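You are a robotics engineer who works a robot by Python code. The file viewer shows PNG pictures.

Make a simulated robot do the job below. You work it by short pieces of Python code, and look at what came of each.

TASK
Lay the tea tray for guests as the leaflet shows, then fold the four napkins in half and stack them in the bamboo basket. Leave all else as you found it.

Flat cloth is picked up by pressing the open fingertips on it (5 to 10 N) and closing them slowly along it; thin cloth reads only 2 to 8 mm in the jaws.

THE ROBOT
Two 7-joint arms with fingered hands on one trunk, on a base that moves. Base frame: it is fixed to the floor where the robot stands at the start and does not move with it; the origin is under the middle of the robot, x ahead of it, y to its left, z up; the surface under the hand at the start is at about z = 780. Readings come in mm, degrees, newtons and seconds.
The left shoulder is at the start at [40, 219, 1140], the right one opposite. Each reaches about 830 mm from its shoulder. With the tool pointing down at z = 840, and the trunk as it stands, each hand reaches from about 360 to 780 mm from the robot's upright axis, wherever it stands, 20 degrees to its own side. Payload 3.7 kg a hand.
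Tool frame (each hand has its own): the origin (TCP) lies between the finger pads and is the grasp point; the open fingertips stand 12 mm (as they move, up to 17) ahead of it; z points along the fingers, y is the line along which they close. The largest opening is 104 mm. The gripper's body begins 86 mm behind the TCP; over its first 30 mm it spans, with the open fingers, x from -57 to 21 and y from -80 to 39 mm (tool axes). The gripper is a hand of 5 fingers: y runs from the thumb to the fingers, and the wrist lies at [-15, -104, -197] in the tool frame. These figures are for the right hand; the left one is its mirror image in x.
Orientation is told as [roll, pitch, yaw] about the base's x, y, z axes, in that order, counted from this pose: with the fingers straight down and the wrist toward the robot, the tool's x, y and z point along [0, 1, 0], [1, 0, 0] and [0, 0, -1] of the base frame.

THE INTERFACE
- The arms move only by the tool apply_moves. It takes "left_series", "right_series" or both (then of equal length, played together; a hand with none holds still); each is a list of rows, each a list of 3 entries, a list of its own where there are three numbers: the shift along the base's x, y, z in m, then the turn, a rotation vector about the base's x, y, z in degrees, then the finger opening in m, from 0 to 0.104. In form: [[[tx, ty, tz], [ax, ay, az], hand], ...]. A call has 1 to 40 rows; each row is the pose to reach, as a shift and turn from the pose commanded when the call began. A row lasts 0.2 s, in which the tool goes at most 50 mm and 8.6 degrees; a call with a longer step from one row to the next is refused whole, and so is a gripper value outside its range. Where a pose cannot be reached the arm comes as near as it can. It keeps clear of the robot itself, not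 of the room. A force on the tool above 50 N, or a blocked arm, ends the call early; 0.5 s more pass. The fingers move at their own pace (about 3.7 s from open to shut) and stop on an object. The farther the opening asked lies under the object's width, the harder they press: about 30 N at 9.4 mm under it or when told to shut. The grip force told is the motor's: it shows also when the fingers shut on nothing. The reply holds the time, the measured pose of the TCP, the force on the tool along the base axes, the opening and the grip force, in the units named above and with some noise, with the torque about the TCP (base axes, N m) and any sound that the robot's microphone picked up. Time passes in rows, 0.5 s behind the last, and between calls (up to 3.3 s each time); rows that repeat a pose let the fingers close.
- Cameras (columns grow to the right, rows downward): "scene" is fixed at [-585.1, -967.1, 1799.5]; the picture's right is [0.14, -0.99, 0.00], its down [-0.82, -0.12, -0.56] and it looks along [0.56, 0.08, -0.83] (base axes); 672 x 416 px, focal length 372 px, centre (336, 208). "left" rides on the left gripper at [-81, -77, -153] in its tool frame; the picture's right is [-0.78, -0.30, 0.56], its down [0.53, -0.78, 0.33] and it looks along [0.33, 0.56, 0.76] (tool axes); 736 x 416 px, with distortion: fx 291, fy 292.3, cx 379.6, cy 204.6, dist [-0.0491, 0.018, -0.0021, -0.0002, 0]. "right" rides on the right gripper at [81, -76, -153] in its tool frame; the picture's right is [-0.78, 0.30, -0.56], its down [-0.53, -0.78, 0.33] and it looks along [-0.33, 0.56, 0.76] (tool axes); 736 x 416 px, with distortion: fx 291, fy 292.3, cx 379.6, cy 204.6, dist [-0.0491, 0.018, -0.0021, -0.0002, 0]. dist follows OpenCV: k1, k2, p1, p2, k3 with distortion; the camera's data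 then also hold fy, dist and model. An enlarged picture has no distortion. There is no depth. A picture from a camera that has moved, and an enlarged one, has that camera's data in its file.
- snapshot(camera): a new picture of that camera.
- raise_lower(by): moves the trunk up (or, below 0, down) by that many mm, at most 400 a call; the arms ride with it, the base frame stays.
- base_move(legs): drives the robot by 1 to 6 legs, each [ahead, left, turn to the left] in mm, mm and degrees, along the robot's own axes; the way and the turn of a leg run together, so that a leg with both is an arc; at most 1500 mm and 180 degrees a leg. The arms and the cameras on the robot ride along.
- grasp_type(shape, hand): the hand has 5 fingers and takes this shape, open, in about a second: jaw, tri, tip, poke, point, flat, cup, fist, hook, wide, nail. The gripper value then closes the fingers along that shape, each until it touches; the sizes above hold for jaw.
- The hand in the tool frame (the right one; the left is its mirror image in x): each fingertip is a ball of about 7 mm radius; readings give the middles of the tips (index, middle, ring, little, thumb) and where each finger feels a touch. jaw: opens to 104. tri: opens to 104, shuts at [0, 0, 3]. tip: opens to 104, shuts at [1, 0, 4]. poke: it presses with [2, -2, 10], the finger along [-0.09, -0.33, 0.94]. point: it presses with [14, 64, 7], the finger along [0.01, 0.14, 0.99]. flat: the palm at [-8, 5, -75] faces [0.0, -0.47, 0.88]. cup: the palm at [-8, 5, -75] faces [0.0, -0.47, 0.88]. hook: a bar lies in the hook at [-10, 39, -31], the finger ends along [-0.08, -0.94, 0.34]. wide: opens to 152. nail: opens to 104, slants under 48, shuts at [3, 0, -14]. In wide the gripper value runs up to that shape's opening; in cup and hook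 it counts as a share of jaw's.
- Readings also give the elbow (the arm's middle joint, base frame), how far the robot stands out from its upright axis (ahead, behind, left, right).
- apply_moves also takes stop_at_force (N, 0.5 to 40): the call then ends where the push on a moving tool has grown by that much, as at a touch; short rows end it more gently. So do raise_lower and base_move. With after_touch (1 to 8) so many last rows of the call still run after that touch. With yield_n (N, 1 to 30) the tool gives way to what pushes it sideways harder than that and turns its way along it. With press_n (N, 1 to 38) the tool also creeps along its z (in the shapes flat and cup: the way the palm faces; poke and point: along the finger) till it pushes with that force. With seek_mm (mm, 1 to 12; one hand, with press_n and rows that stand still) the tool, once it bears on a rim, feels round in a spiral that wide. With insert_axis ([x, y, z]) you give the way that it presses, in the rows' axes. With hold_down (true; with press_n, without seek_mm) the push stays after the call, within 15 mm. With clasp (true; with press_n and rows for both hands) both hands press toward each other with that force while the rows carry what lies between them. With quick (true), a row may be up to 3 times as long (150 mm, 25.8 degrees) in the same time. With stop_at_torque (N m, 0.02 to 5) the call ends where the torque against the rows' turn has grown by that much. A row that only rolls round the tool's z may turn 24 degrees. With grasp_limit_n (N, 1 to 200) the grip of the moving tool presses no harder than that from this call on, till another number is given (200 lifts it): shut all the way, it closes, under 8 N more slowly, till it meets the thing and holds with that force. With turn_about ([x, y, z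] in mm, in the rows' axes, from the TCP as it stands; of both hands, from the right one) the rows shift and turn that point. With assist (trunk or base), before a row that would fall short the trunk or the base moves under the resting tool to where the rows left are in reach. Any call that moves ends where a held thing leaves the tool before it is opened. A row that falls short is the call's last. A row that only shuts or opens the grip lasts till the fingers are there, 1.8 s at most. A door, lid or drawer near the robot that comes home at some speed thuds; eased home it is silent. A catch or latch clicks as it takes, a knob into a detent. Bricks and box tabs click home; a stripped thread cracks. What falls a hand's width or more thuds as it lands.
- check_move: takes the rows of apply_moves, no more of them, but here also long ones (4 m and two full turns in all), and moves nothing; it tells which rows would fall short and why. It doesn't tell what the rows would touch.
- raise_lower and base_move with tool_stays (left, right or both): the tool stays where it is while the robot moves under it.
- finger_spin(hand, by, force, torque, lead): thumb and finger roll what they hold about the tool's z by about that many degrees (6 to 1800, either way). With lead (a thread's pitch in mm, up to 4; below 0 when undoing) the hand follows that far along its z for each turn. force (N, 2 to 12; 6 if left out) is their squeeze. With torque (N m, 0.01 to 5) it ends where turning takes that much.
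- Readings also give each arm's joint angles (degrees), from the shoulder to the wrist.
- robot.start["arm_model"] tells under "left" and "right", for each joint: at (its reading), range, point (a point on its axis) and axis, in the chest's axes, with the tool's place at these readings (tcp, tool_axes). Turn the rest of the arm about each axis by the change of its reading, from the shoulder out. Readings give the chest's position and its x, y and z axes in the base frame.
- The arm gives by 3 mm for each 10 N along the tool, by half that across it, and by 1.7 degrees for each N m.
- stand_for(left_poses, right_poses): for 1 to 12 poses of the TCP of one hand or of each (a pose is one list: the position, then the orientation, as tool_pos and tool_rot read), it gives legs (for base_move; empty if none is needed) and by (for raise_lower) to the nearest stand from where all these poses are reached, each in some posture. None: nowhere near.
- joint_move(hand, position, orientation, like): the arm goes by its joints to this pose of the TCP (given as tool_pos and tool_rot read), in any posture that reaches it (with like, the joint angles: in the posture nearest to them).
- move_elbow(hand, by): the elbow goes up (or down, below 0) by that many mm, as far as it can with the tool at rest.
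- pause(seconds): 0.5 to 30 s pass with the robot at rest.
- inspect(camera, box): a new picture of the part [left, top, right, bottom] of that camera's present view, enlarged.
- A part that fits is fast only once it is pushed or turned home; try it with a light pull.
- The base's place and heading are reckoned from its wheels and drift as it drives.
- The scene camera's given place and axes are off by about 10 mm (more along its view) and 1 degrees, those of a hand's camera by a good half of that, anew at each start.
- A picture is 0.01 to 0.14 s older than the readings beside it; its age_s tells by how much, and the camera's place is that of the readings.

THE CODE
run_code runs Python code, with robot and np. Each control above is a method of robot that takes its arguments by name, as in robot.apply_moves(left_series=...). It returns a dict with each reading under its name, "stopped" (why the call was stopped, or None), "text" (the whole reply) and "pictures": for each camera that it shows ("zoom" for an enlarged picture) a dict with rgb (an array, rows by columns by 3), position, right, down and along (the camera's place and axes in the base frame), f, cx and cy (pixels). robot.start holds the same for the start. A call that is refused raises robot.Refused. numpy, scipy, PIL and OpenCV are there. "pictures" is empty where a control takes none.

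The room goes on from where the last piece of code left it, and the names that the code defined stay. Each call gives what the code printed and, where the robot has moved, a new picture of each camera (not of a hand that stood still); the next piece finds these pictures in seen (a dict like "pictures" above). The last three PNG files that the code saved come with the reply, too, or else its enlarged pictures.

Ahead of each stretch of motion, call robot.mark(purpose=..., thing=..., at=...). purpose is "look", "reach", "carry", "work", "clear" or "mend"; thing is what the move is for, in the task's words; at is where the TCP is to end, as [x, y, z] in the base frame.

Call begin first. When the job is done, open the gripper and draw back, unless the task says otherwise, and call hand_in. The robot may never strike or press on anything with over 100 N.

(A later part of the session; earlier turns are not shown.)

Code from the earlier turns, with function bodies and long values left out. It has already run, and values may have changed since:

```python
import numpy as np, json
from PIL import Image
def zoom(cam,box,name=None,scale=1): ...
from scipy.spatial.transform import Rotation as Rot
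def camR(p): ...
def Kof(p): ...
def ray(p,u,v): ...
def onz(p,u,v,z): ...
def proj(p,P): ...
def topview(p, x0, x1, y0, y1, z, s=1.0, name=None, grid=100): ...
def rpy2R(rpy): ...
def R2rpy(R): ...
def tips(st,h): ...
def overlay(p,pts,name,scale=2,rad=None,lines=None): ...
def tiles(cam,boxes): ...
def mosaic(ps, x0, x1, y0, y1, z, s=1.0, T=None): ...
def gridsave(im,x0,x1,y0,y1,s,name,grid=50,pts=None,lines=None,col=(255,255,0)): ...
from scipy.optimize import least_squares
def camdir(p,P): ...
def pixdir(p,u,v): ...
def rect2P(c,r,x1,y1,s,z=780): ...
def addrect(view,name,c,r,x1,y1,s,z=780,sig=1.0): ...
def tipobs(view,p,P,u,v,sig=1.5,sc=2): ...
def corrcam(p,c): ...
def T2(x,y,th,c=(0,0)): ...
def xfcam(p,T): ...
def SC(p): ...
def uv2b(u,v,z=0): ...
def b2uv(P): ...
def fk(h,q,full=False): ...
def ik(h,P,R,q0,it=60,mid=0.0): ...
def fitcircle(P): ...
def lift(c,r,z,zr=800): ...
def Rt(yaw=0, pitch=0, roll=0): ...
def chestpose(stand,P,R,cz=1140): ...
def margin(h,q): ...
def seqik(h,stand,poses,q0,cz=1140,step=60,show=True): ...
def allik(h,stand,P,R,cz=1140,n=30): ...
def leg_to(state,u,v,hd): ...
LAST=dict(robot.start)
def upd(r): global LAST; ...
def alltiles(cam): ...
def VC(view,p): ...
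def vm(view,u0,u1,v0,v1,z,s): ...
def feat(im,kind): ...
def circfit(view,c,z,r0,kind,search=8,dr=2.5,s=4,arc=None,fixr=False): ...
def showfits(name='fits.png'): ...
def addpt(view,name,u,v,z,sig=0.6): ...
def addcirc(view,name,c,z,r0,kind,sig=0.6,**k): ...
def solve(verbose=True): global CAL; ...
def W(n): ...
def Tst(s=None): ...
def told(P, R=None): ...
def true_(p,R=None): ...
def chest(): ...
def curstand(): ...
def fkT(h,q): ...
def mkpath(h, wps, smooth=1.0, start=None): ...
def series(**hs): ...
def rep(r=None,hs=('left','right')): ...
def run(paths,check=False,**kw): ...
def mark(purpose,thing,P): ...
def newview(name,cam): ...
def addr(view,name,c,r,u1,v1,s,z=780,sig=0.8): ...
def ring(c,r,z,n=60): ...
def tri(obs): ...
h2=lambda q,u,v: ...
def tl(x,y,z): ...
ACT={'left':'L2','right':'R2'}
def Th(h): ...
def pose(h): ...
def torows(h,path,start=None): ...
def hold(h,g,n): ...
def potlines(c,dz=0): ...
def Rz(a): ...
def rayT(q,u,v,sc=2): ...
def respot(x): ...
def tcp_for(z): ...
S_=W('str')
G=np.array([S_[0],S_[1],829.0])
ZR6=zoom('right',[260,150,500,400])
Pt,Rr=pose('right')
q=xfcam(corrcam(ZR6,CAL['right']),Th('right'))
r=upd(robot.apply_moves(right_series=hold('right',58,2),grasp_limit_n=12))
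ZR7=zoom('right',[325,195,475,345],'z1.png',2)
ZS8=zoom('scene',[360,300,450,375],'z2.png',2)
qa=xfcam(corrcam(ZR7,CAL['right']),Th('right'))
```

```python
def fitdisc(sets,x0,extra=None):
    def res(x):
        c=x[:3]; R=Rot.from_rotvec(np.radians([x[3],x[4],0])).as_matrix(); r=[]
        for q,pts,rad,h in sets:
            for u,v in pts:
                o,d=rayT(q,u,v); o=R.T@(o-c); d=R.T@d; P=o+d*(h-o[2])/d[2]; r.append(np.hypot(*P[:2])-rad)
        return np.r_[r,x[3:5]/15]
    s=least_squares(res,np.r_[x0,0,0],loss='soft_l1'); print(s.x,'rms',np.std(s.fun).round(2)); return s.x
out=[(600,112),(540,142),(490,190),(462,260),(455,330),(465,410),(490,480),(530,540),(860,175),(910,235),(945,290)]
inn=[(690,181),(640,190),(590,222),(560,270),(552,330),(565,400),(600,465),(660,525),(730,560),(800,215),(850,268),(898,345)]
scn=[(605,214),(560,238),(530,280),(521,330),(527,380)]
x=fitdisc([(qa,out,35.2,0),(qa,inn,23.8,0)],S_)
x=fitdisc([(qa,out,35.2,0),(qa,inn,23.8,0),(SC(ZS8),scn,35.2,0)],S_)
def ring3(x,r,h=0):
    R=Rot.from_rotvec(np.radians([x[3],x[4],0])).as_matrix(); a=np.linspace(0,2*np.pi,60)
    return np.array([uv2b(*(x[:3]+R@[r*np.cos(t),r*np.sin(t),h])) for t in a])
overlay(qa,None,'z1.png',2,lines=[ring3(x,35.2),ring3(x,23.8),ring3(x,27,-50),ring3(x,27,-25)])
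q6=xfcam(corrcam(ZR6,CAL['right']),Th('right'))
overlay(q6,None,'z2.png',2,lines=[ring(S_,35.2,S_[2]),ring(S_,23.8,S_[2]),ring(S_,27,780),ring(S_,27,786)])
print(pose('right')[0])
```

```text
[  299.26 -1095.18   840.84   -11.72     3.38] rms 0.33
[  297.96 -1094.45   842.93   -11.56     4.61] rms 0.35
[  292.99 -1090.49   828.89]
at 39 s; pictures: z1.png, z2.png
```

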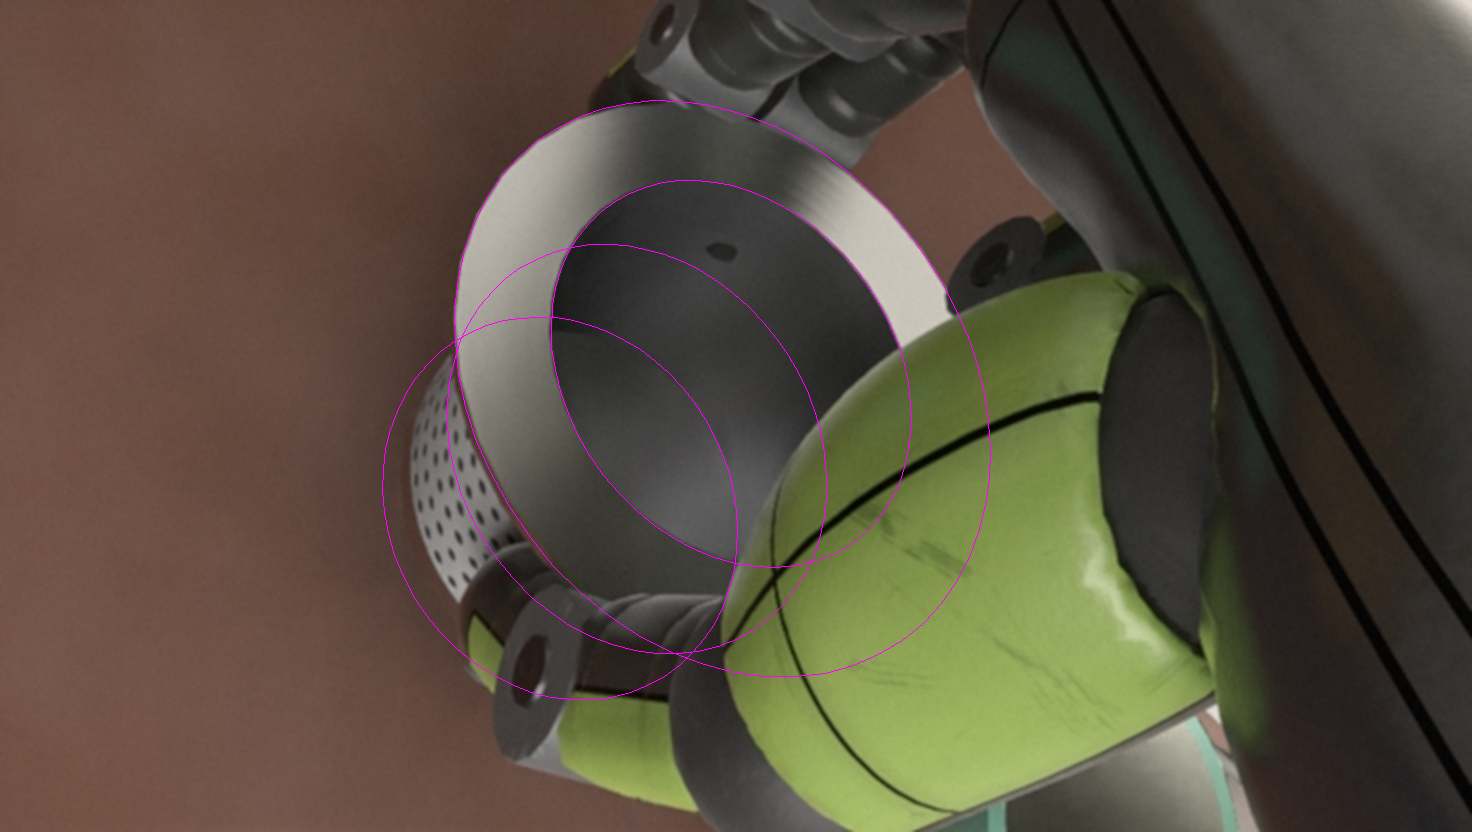

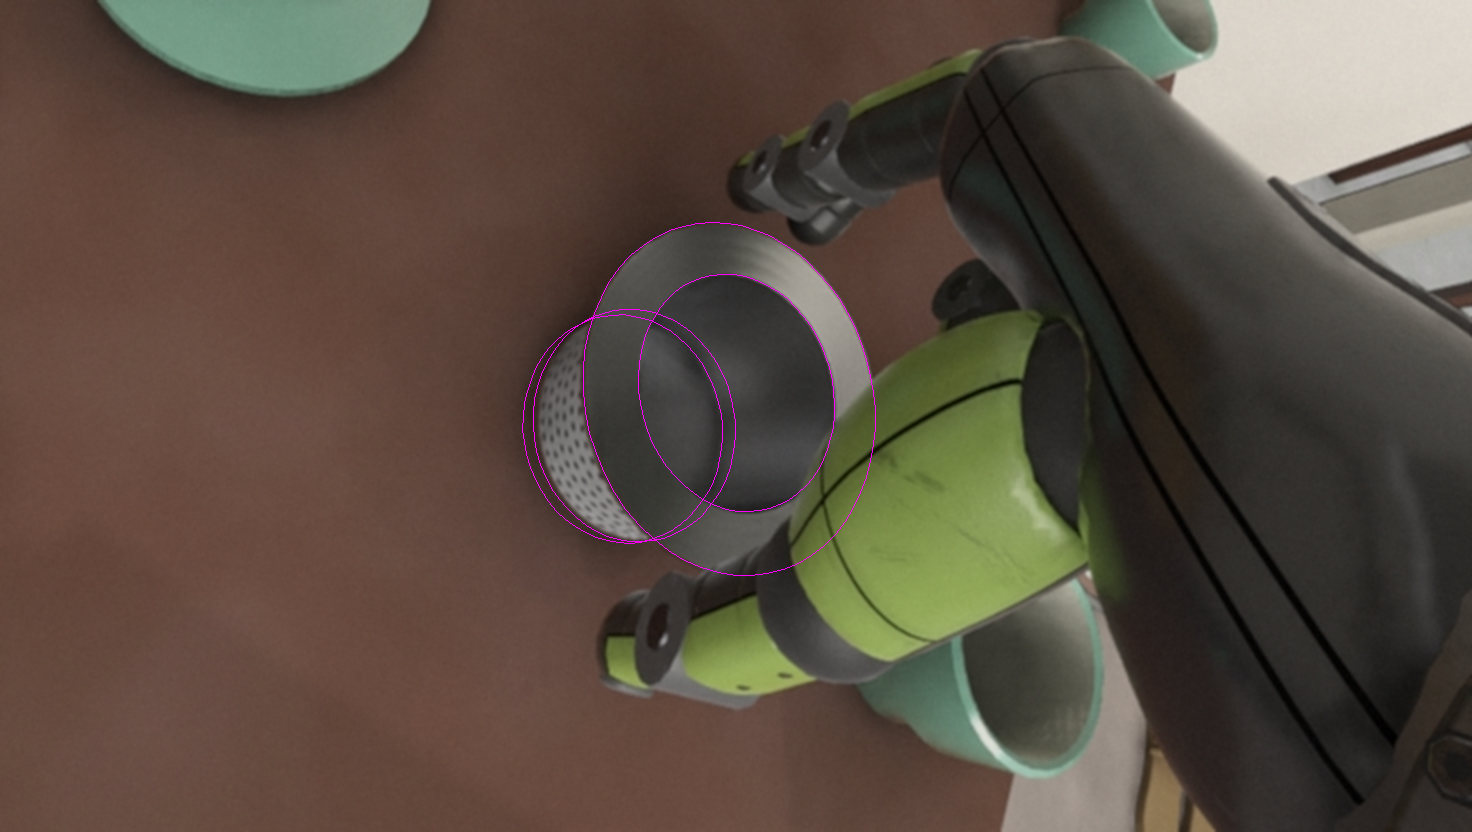

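```python
P,R=pose('right'); xs=np.array([298.5,-1094.8,842,-11.6,4.0]); Rs=Rot.from_rotvec(np.radians([xs[3],xs[4],0])).as_matrix()
PC=np.array([314.0,-532.0])
def tcp_obj(c,yaw,P=P,R=R,xs=xs,Rs=Rs):
    dR=Rz(yaw)@Rs.T; return np.array(c,float)+dR@(P-xs[:3]),dR@R
w1=tcp_obj((298,-1075,920),3); w2=tcp_obj((312,-640,962),42); w3=tcp_obj((*PC,944),50)
print(w3[0],R2rpy(w3[1]))
p=mkpath('right',[(P+[0,0,25],None,None,16),(*w1,None,30),(*w2,None,40),(*w3,None,28)],smooth=1.5)
print(len(p)); c=run({'right':p},check=True)
if 'every row is in reach' in c['text']:
    mark('carry','strainer',w3[0]); r=run({'right':p}); print(LAST['right_fingertips'])
```

```text
[ 305.75 -531.11  931.67] [10.92 -6.1  59.14]
22
every row is in reach
right fingertips at the last pose, as now bent (base frame): [[21.0, -604.0, 931.0], [24.0, -621.0, 928.0], [-2.0, -668.0, 986.0], [2.0, -678.0, 989.0], [-33.0, -641.0, 925.0]]
right [ 306.2 -531.8  931.3] [11.2 -5.8 59.3] F [-0.2  0.3 -0.2] T [-0.05  0.02 -0.03] w 56.5 gf 0.7 q [67, 12, -69, 103, 62, -66, 27]
  | right_touch: [-, [-7.1, 29.3, -1.7], -, -, [-0.3, -33.4, -14.8]]
  | right joints allow a turn about the tool's z of: [140.0, -130.0]
[[7.5, 44.1, 4.4], [-9.0, 30.2, 4.7], [-25.3, -6.2, -57.1], [-36.3, -7.9, -64.1], [0.4, -34.5, 3.4]]
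at 45 s; pictures: scene, right
```

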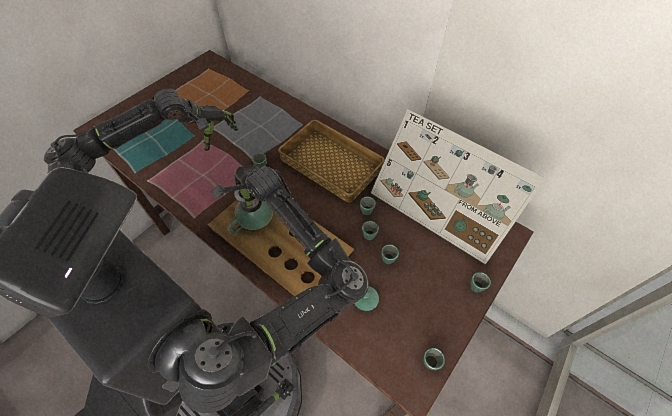

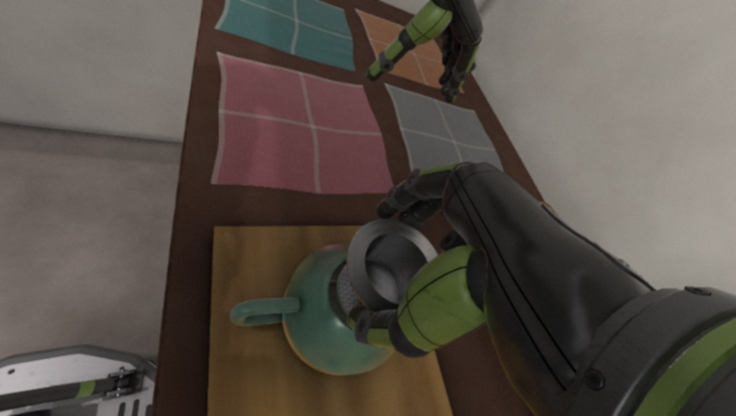

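```python
newview('R8','right')
ZR8=zoom('right',[280,200,460,370]); ZS9=zoom('scene',[215,160,305,235])
gridsave(vm('R8',150,650,-700,-50,780,1.3),150,650,-700,-50,1.3,'z3.png')
q8=VC('R8',ZR8); x0=np.r_[PC,944,0,0]
overlay(q8,None,'z1.png',2,lines=[ring3(x0,35.2),ring3(x0,23.8),ring3(x0,26.5,-50),ring(PC,30,881),ring(PC,56.6,846)])
overlay(SC(ZS9),None,'z2.png',2,lines=[ring3(x0,35.2),ring3(x0,26.5,-50),ring(PC,30,881)])
```

```text
at 45 s; pictures: z3.png, z1.png, z2.png
```

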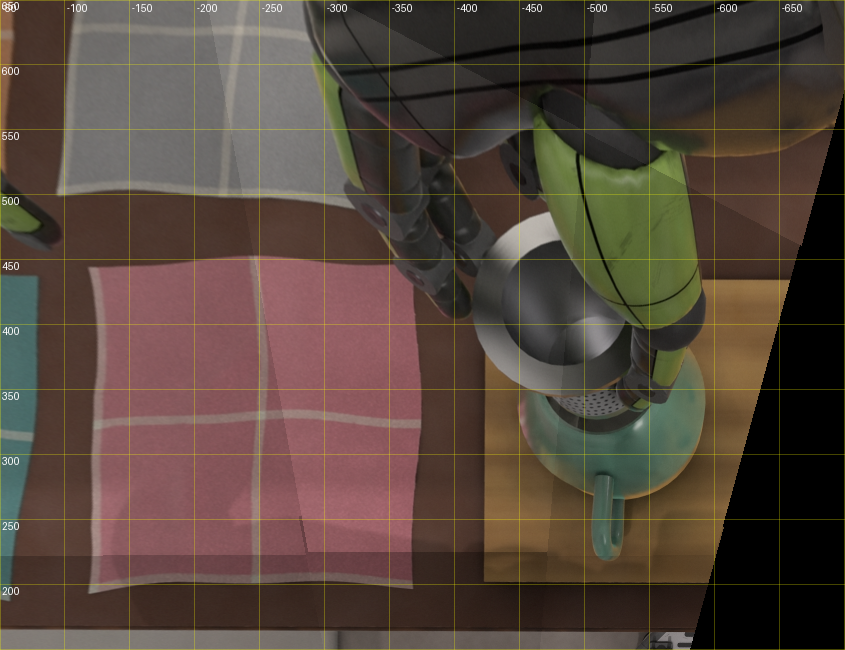

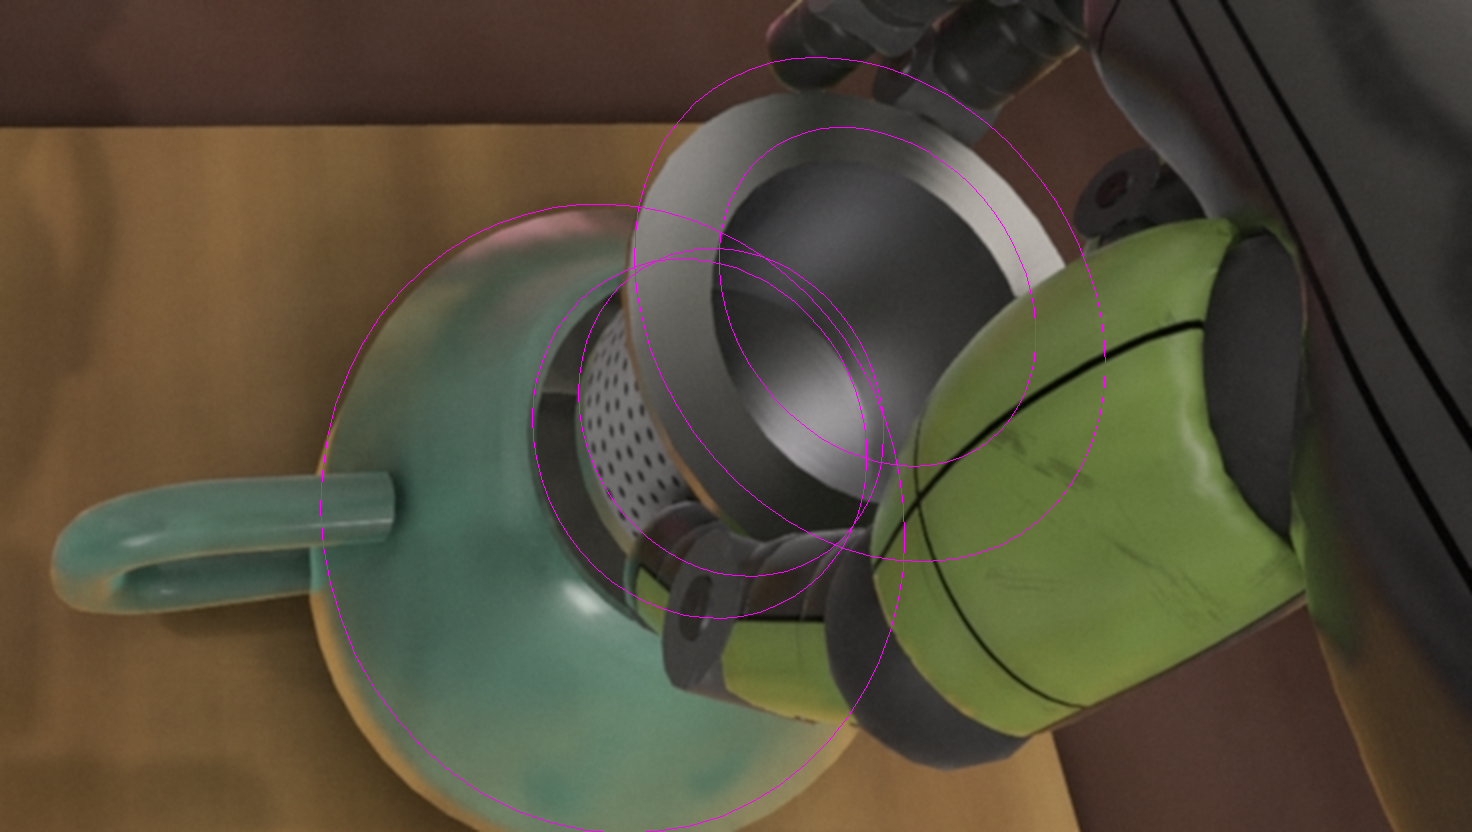

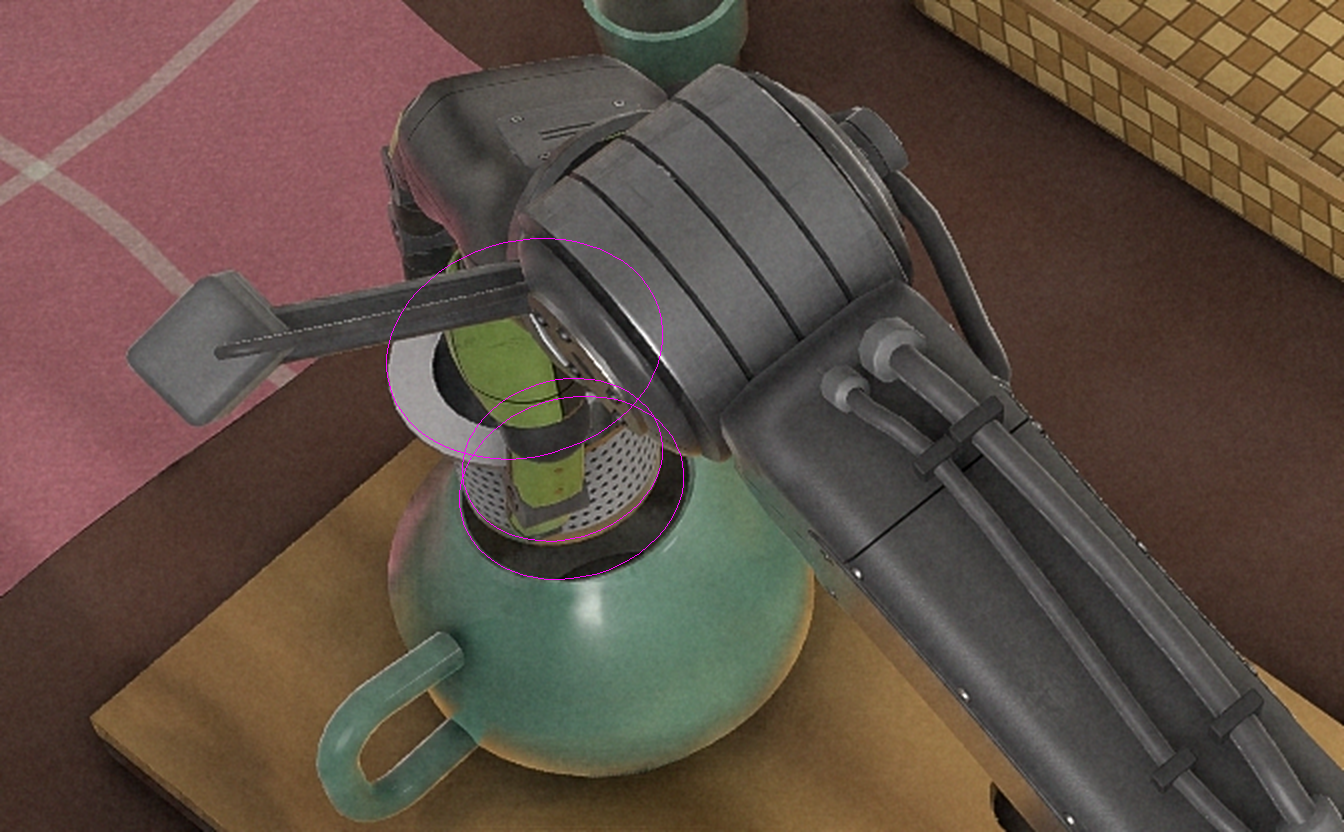

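```python
P,R=pose('right'); Tg=P+[0.7,0.5,-36]
mark('carry','strainer',Tg)
r=run({'right':mkpath('right',[(Tg,None,None,5)],smooth=.5)},stop_at_force=2.5)
ZR9=zoom('right',[280,200,460,370],'z1.png'); ZS9=zoom('scene',[215,160,305,235],'z2.png')
```

```text
STOPPED: stopped in row 9 (right hand): the held thing left the tool; the commanded pose is now the measured one
right [ 306.5 -531.   896.6] [11.2 -5.8 59.4] F [-0.5  0.1  0.5] T [-0.06 -0.04 -0.05] w 58.0 gf 0.1 q [63, 12, -71, 101, 59, -62, 26]
  | right joints allow a turn about the tool's z of: [140.0, -120.0]
  | stopped in row 9 (right hand): the held thing left the tool; the commanded pose is now the measured one
at 47 s; pictures: scene, right, z1.png, z2.png
```

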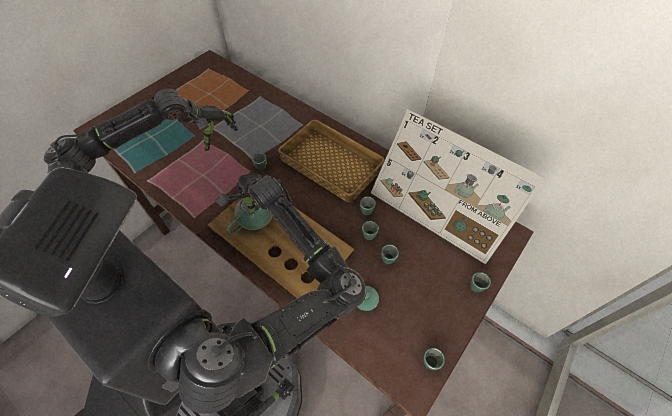

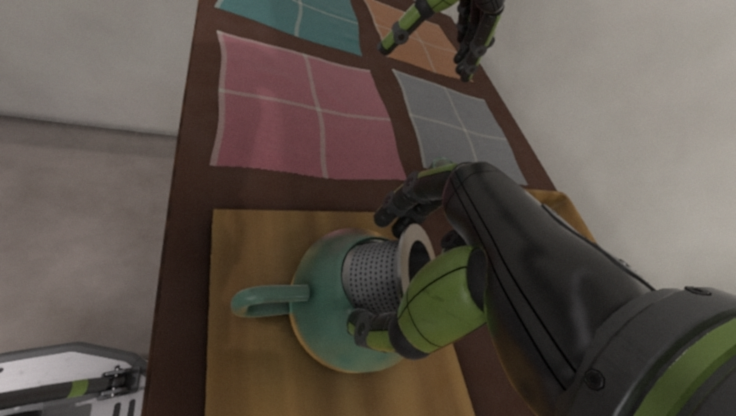

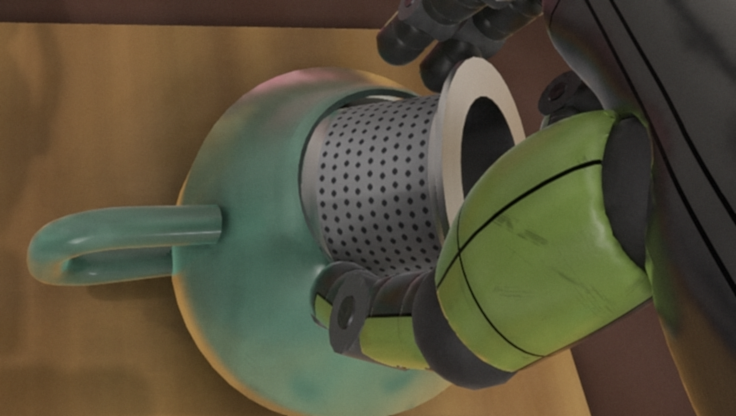

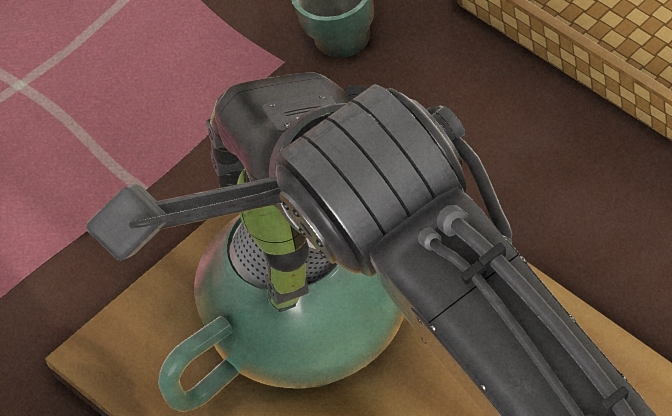

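```python
newview('R9','right')
ZR9=zoom('right',[325,205,465,330]); ZS9=zoom('scene',[215,170,305,240])
q9=VC('R9',ZR9)
overlay(q9,None,'z1.png',2,lines=[ring(PC,30,881),ring(PC,56.6,846)])
overlay(SC(ZS9),None,'z2.png',2,lines=[ring(PC,30,881)])
ZL9=zoom('left',[536,266,736,416],'z3.png'); print(LAST['right_fingertips'])
```

```text
[[9.0, 37.8, 3.9], [-9.2, 36.1, 3.9], [-24.9, -6.5, -54.8], [-37.0, -7.9, -62.1], [-0.3, -37.0, 3.5]]
at 47 s; pictures: z1.png, z2.png, z3.png
```

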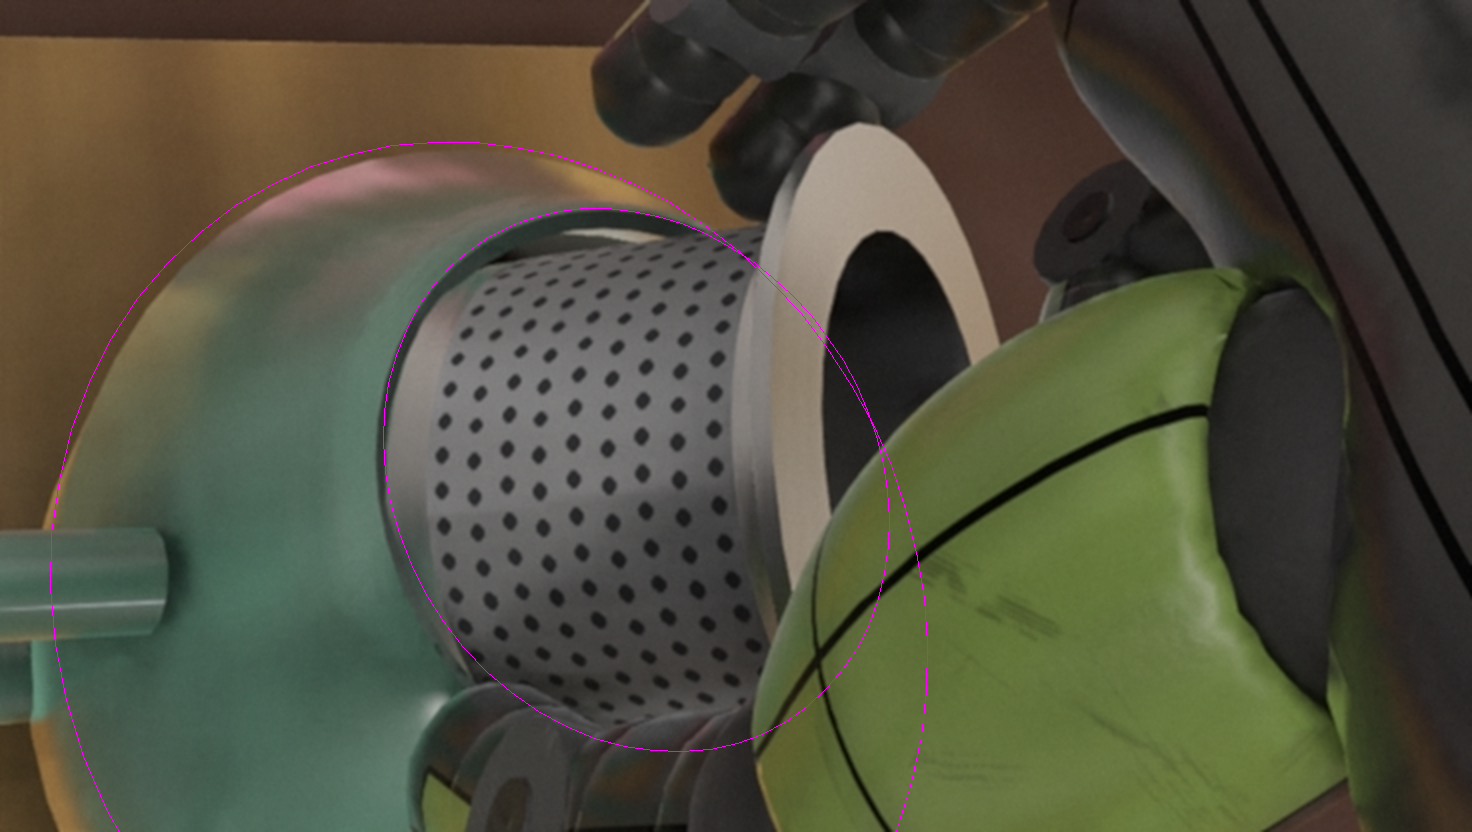

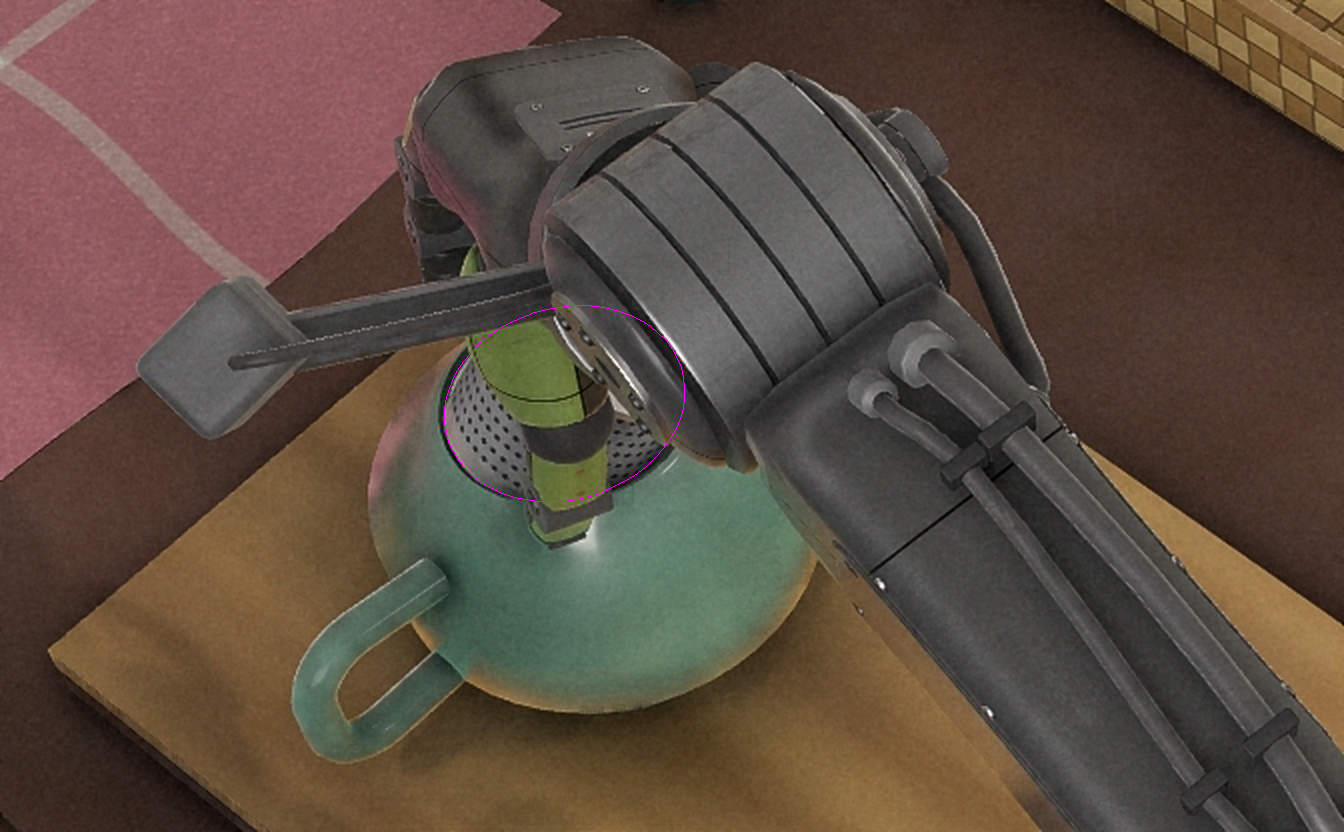

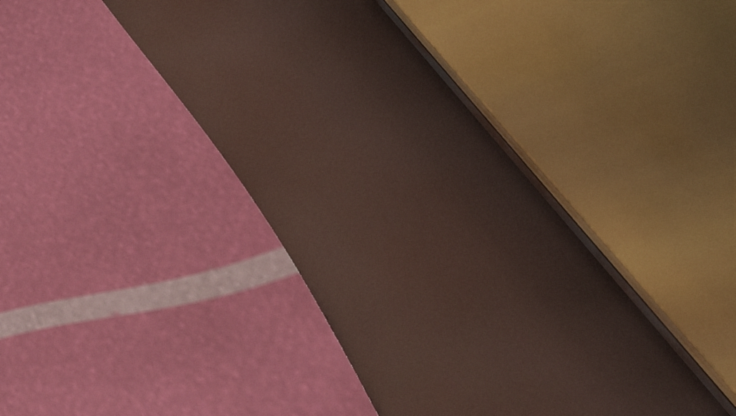

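```python
out=[(860,123),(830,140),(800,190),(780,260),(771,340),(772,430),(780,520),(790,580),(890,130),(930,175),(970,255),(998,340)]
inn=[(885,231),(855,250),(835,295),(823,370),(823,450),(829,505),(915,245),(945,290),(970,360)]
def fitdisc(sets,x0):
    def res(x):
        c=x[:3]; R=Rot.from_rotvec(np.radians([x[3],x[4],0])).as_matrix(); r=[]
        for q,pts,rad,h in sets:
            for u,v in pts:
                o,d=rayT(q,u,v); o=R.T@(o-c); d=R.T@d; P=o+d*(h-o[2])/d[2]; r.append(np.hypot(*P[:2])-rad)
        return np.r_[r,(x[3:5]-x0[3:5])/30]
    x0=np.array(x0,float); s=least_squares(res,x0,loss='soft_l1'); print(s.x,'rms',np.std(s.fun).round(2)); return s.x
xs=fitdisc([(q9,out,35.2,0),(q9,inn,23.8,0)],[330,-532,905,0,30])
mouth=[(387,440),(395,370),(420,312),(470,268),(540,238),(600,228),(660,232),(392,520),(420,595)]
Pm=np.array([b2uv(onz(q9,(u+.5)/2-.5,(v+.5)/2-.5,881)) for u,v in mouth]); print(fitcircle(Pm))
overlay(q9,None,'z1.png',2,lines=[ring3(xs,35.2),ring3(xs,23.8),ring3(xs,26.5,-50),ring3(xs,26.5,-44),ring3(xs,26.5,-8)])
P,R=pose('right'); print(P); print(P+np.array(LAST['right_fingertips'])@R.T)
Rs=Rot.from_rotvec(np.radians([xs[3],xs[4],0])).as_matrix(); print('axis',Rs[:,2],'bottom',xs[:3]-50*Rs[:,2])
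```

```text
[ 333.89 -540.58  900.24   15.38   34.32] rms 0.22
(array([ 313.04, -533.43]), np.float64(29.245680702545435))
[ 306.5  -530.95  896.57]
[[ 317.47 -493.52  898.35]
 [ 332.17 -503.74  894.66]
 [ 330.87 -558.63  944.58]
 [ 341.35 -567.01  949.23]
 [ 287.63 -562.15  889.33]]
axis [ 0.56 -0.25  0.79] bottom [ 306.04 -528.1   860.63]
at 47 s; pictures: z1.png
```

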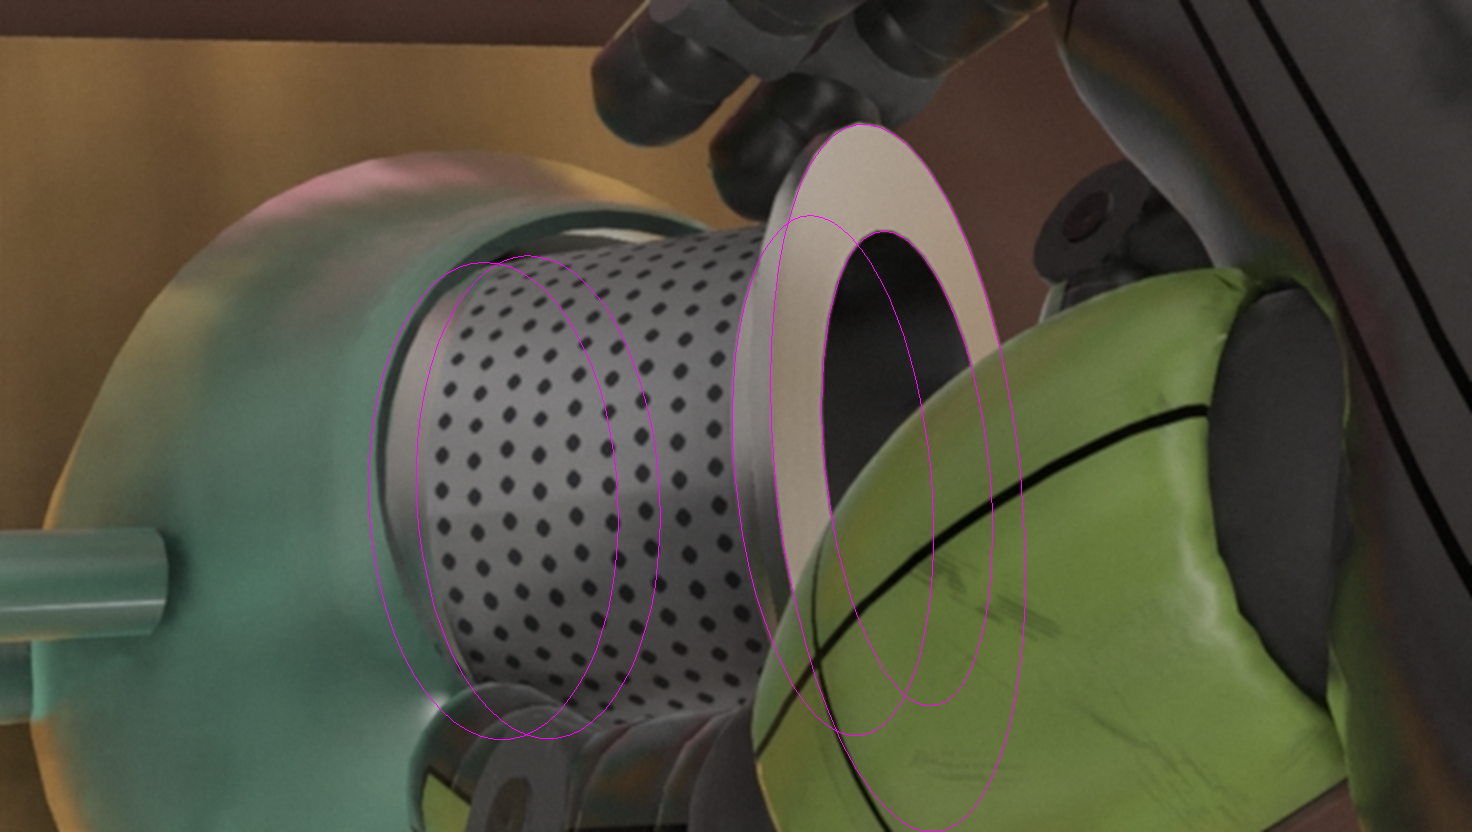

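```python
mark('mend','strainer',P)
r=upd(robot.apply_moves(right_series=hold('right',90,1))); rep(r,['right'])
ZR10=zoom('right',[325,205,465,330],'z1.png',2)
```

```text
right [ 306.6 -530.7  896.4] [11.1 -5.8 59.4] F [-0.1  0.1  0.2] T [-0.03  0.01  0.  ] w 89.8 gf 0.0 q [63, 12, -71, 101, 59, -62, 26]
  | left_mean force: [-0.25, -0.38, -0.07]
  | right_mean force: [-0.06, 0.28, 0.27]
  | right joints allow a turn about the tool's z of: [140.0, -120.0]
at 48 s; pictures: scene, right, z1.png
```

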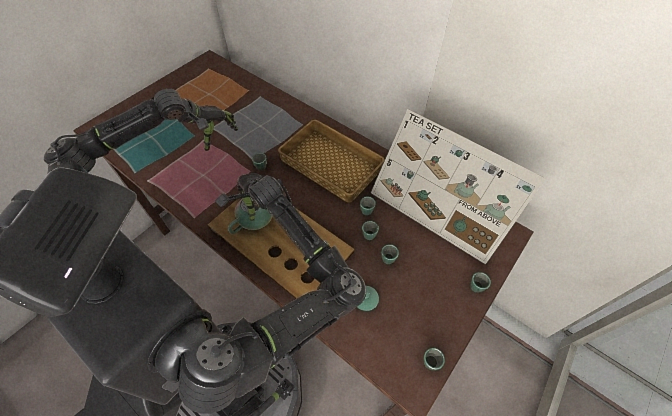

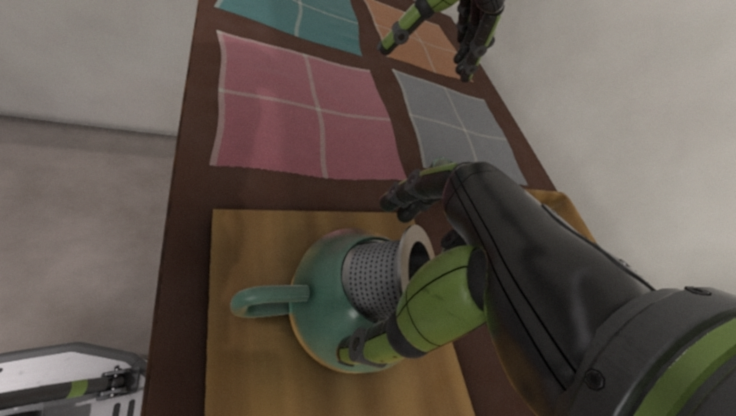

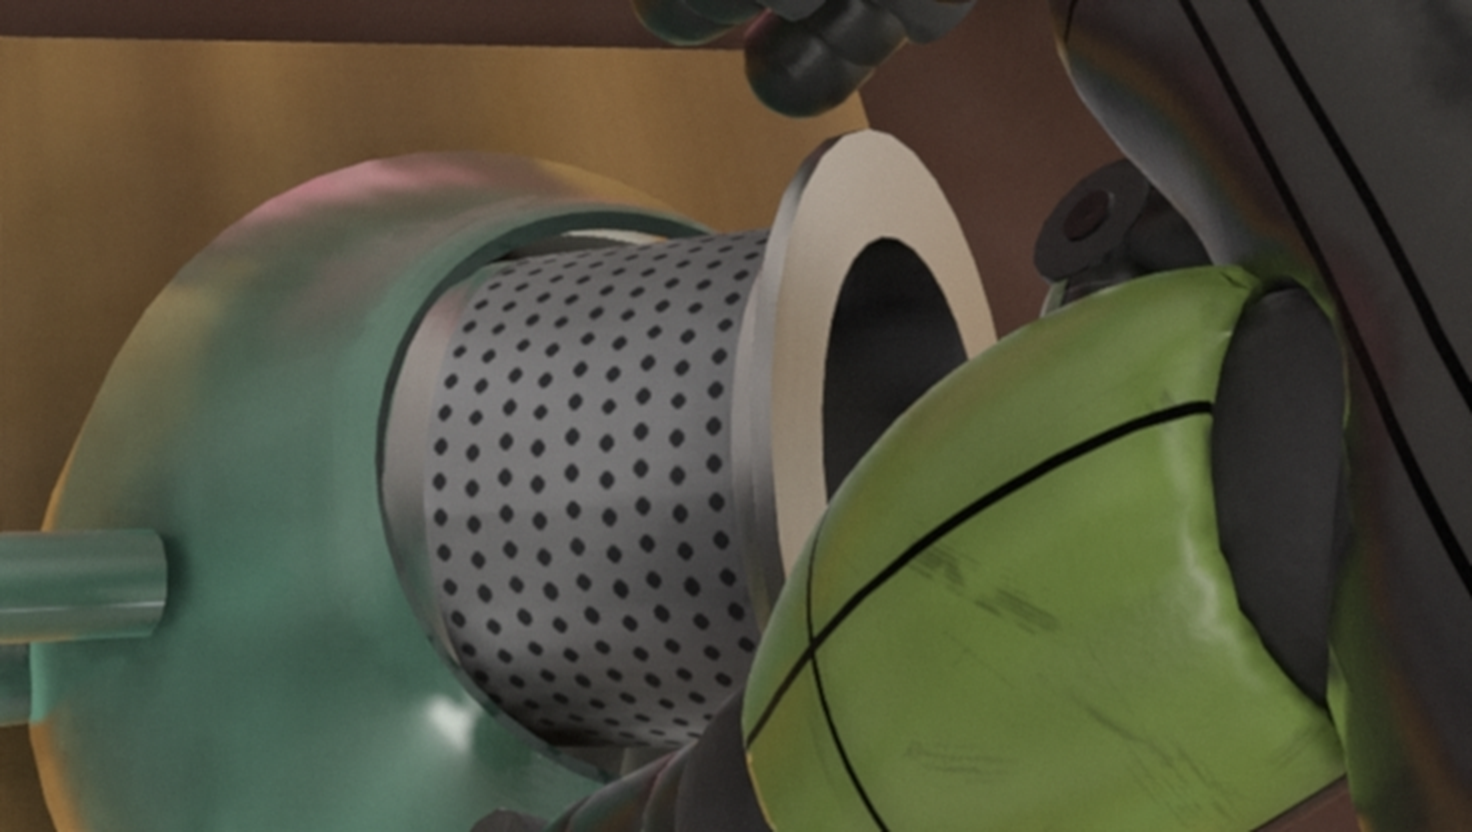

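```python
P,R=pose('right'); mid=np.array(LAST['right_fingertips'][1]); print(mid)
MC=np.array([314.7,-532.8]); dr=np.array([0.93,-0.37]); Rn=Rt(60)
def at(r,z): return np.r_[MC+r*dr,z]-Rn@mid
p=mkpath('right',[(P+[-4,3,20],None,None,14),(at(-47,912),Rn,None,20),(at(-44,892.5),None,None,10)],smooth=1)
mark('mend','strainer',at(-44,892.5))
r=run({'right':p})
ZR11=zoom('right',[325,150,525,330]); ZS11=zoom('scene',[215,170,305,245],'z2.png',2)
Image.fromarray(ZR11['rgb']).resize((1472,832),Image.LANCZOS).save('z1.png')
```

```text
[-8.5 52.4  4. ]
right [ 240.  -557.9  896.4] [ 0.3  0.1 60.2] F [-0.1  0.   0. ] T [-0.01 -0.01 -0.01] w 90.1 gf 0.0 q [66, 12, -77, 117, 48, -78, 39]
  | right joints allow a turn about the tool's z of: [130.0, -180.0]
at 50 s; pictures: scene, right, z2.png, z1.png
```

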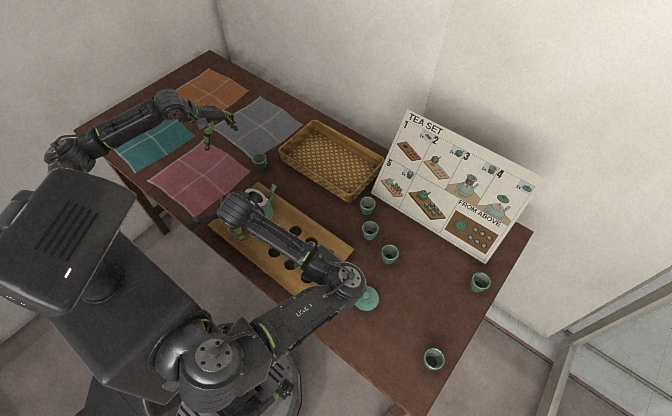

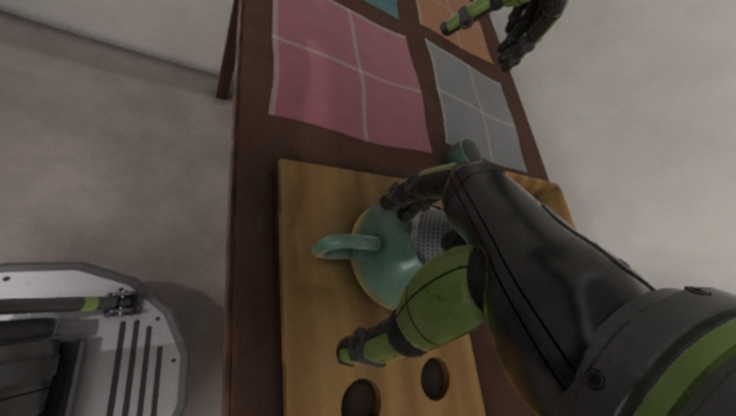

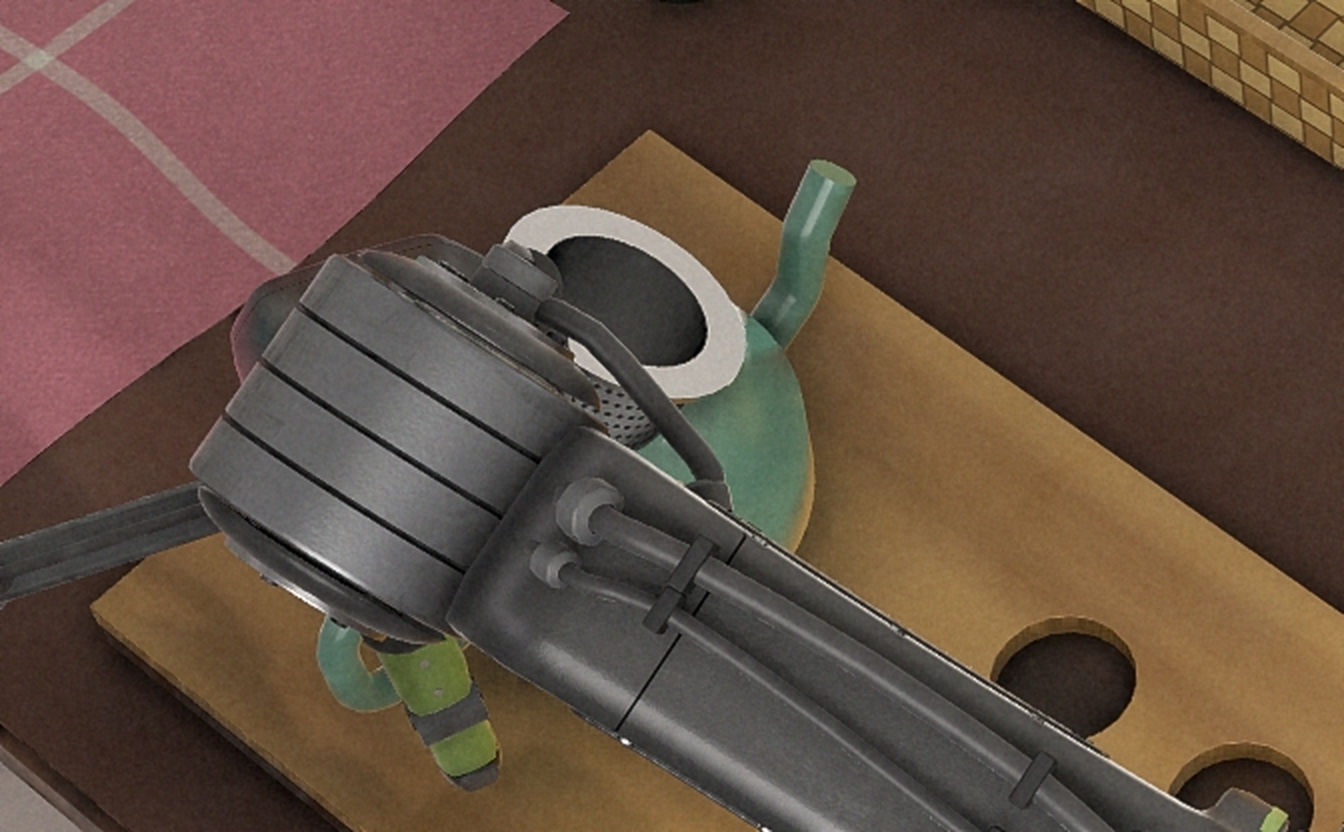

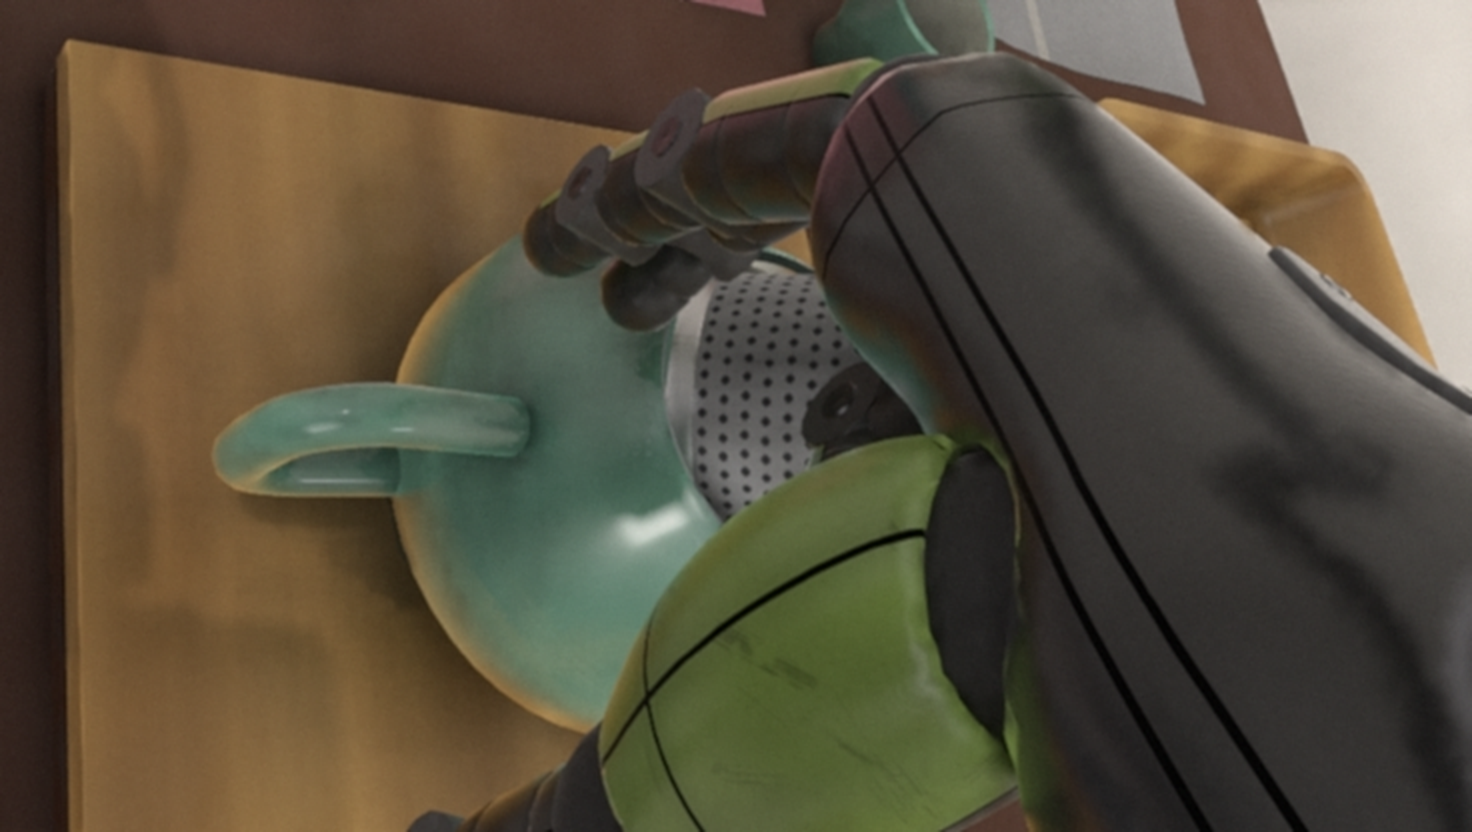

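```python
so=[(505,238),(530,212),(570,205),(620,215),(680,250),(725,292),(746,335),(738,375),(710,395),(670,398)]
si=[(552,250),(585,236),(630,247),(675,280),(703,315),(703,350),(675,366),(645,360)]
ro=[(865,130),(835,145),(805,195),(783,265),(774,340),(773,430),(779,520),(787,580),(895,138),(935,185),(972,260),(997,340)]
ri=[(885,237),(857,255),(836,300),(824,370),(822,450),(826,505),(915,250),(945,295),(968,358)]
q10=VC('R9',ZR10); qs=SC(ZS11)
for k in (1,0.985,0.97):
    xs=fitdisc([(q10,ro,35.2*k,0),(q10,ri,23.8*k,0),(qs,so,35.2*k,0),(qs,si,23.8*k,0)],[334,-540,900,15,34])
Rs=Rot.from_rotvec(np.radians([xs[3],xs[4],0])).as_matrix(); ax=Rs[:,2]; print(ax)
up=np.array([0,0,1.])-ax*ax[2]; up/=np.linalg.norm(up); print('near bottom edge',xs[:3]-49*ax+26*up)
q11=xfcam(corrcam(ZR11,CAL['right']),Tst()); P,R=pose('right')
overlay(q11,[uv2b(*(P+R@t)) for t in LAST['right_fingertips'][:2]],'z1.png',2,7,[ring3(xs,26,-49),ring(MC,30,879),ring(MC,56.6,846)])
```

```text
[ 331.16 -541.4   903.92   16.12   35.28] rms 0.82
[ 331.52 -541.08  903.37   16.46   34.89] rms 0.77
[ 331.91 -540.73  902.76   16.86   34.49] rms 0.79
[ 0.56 -0.27  0.78]
near bottom edge [ 286.26 -518.42  880.49]
at 50 s; pictures: z1.png
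```

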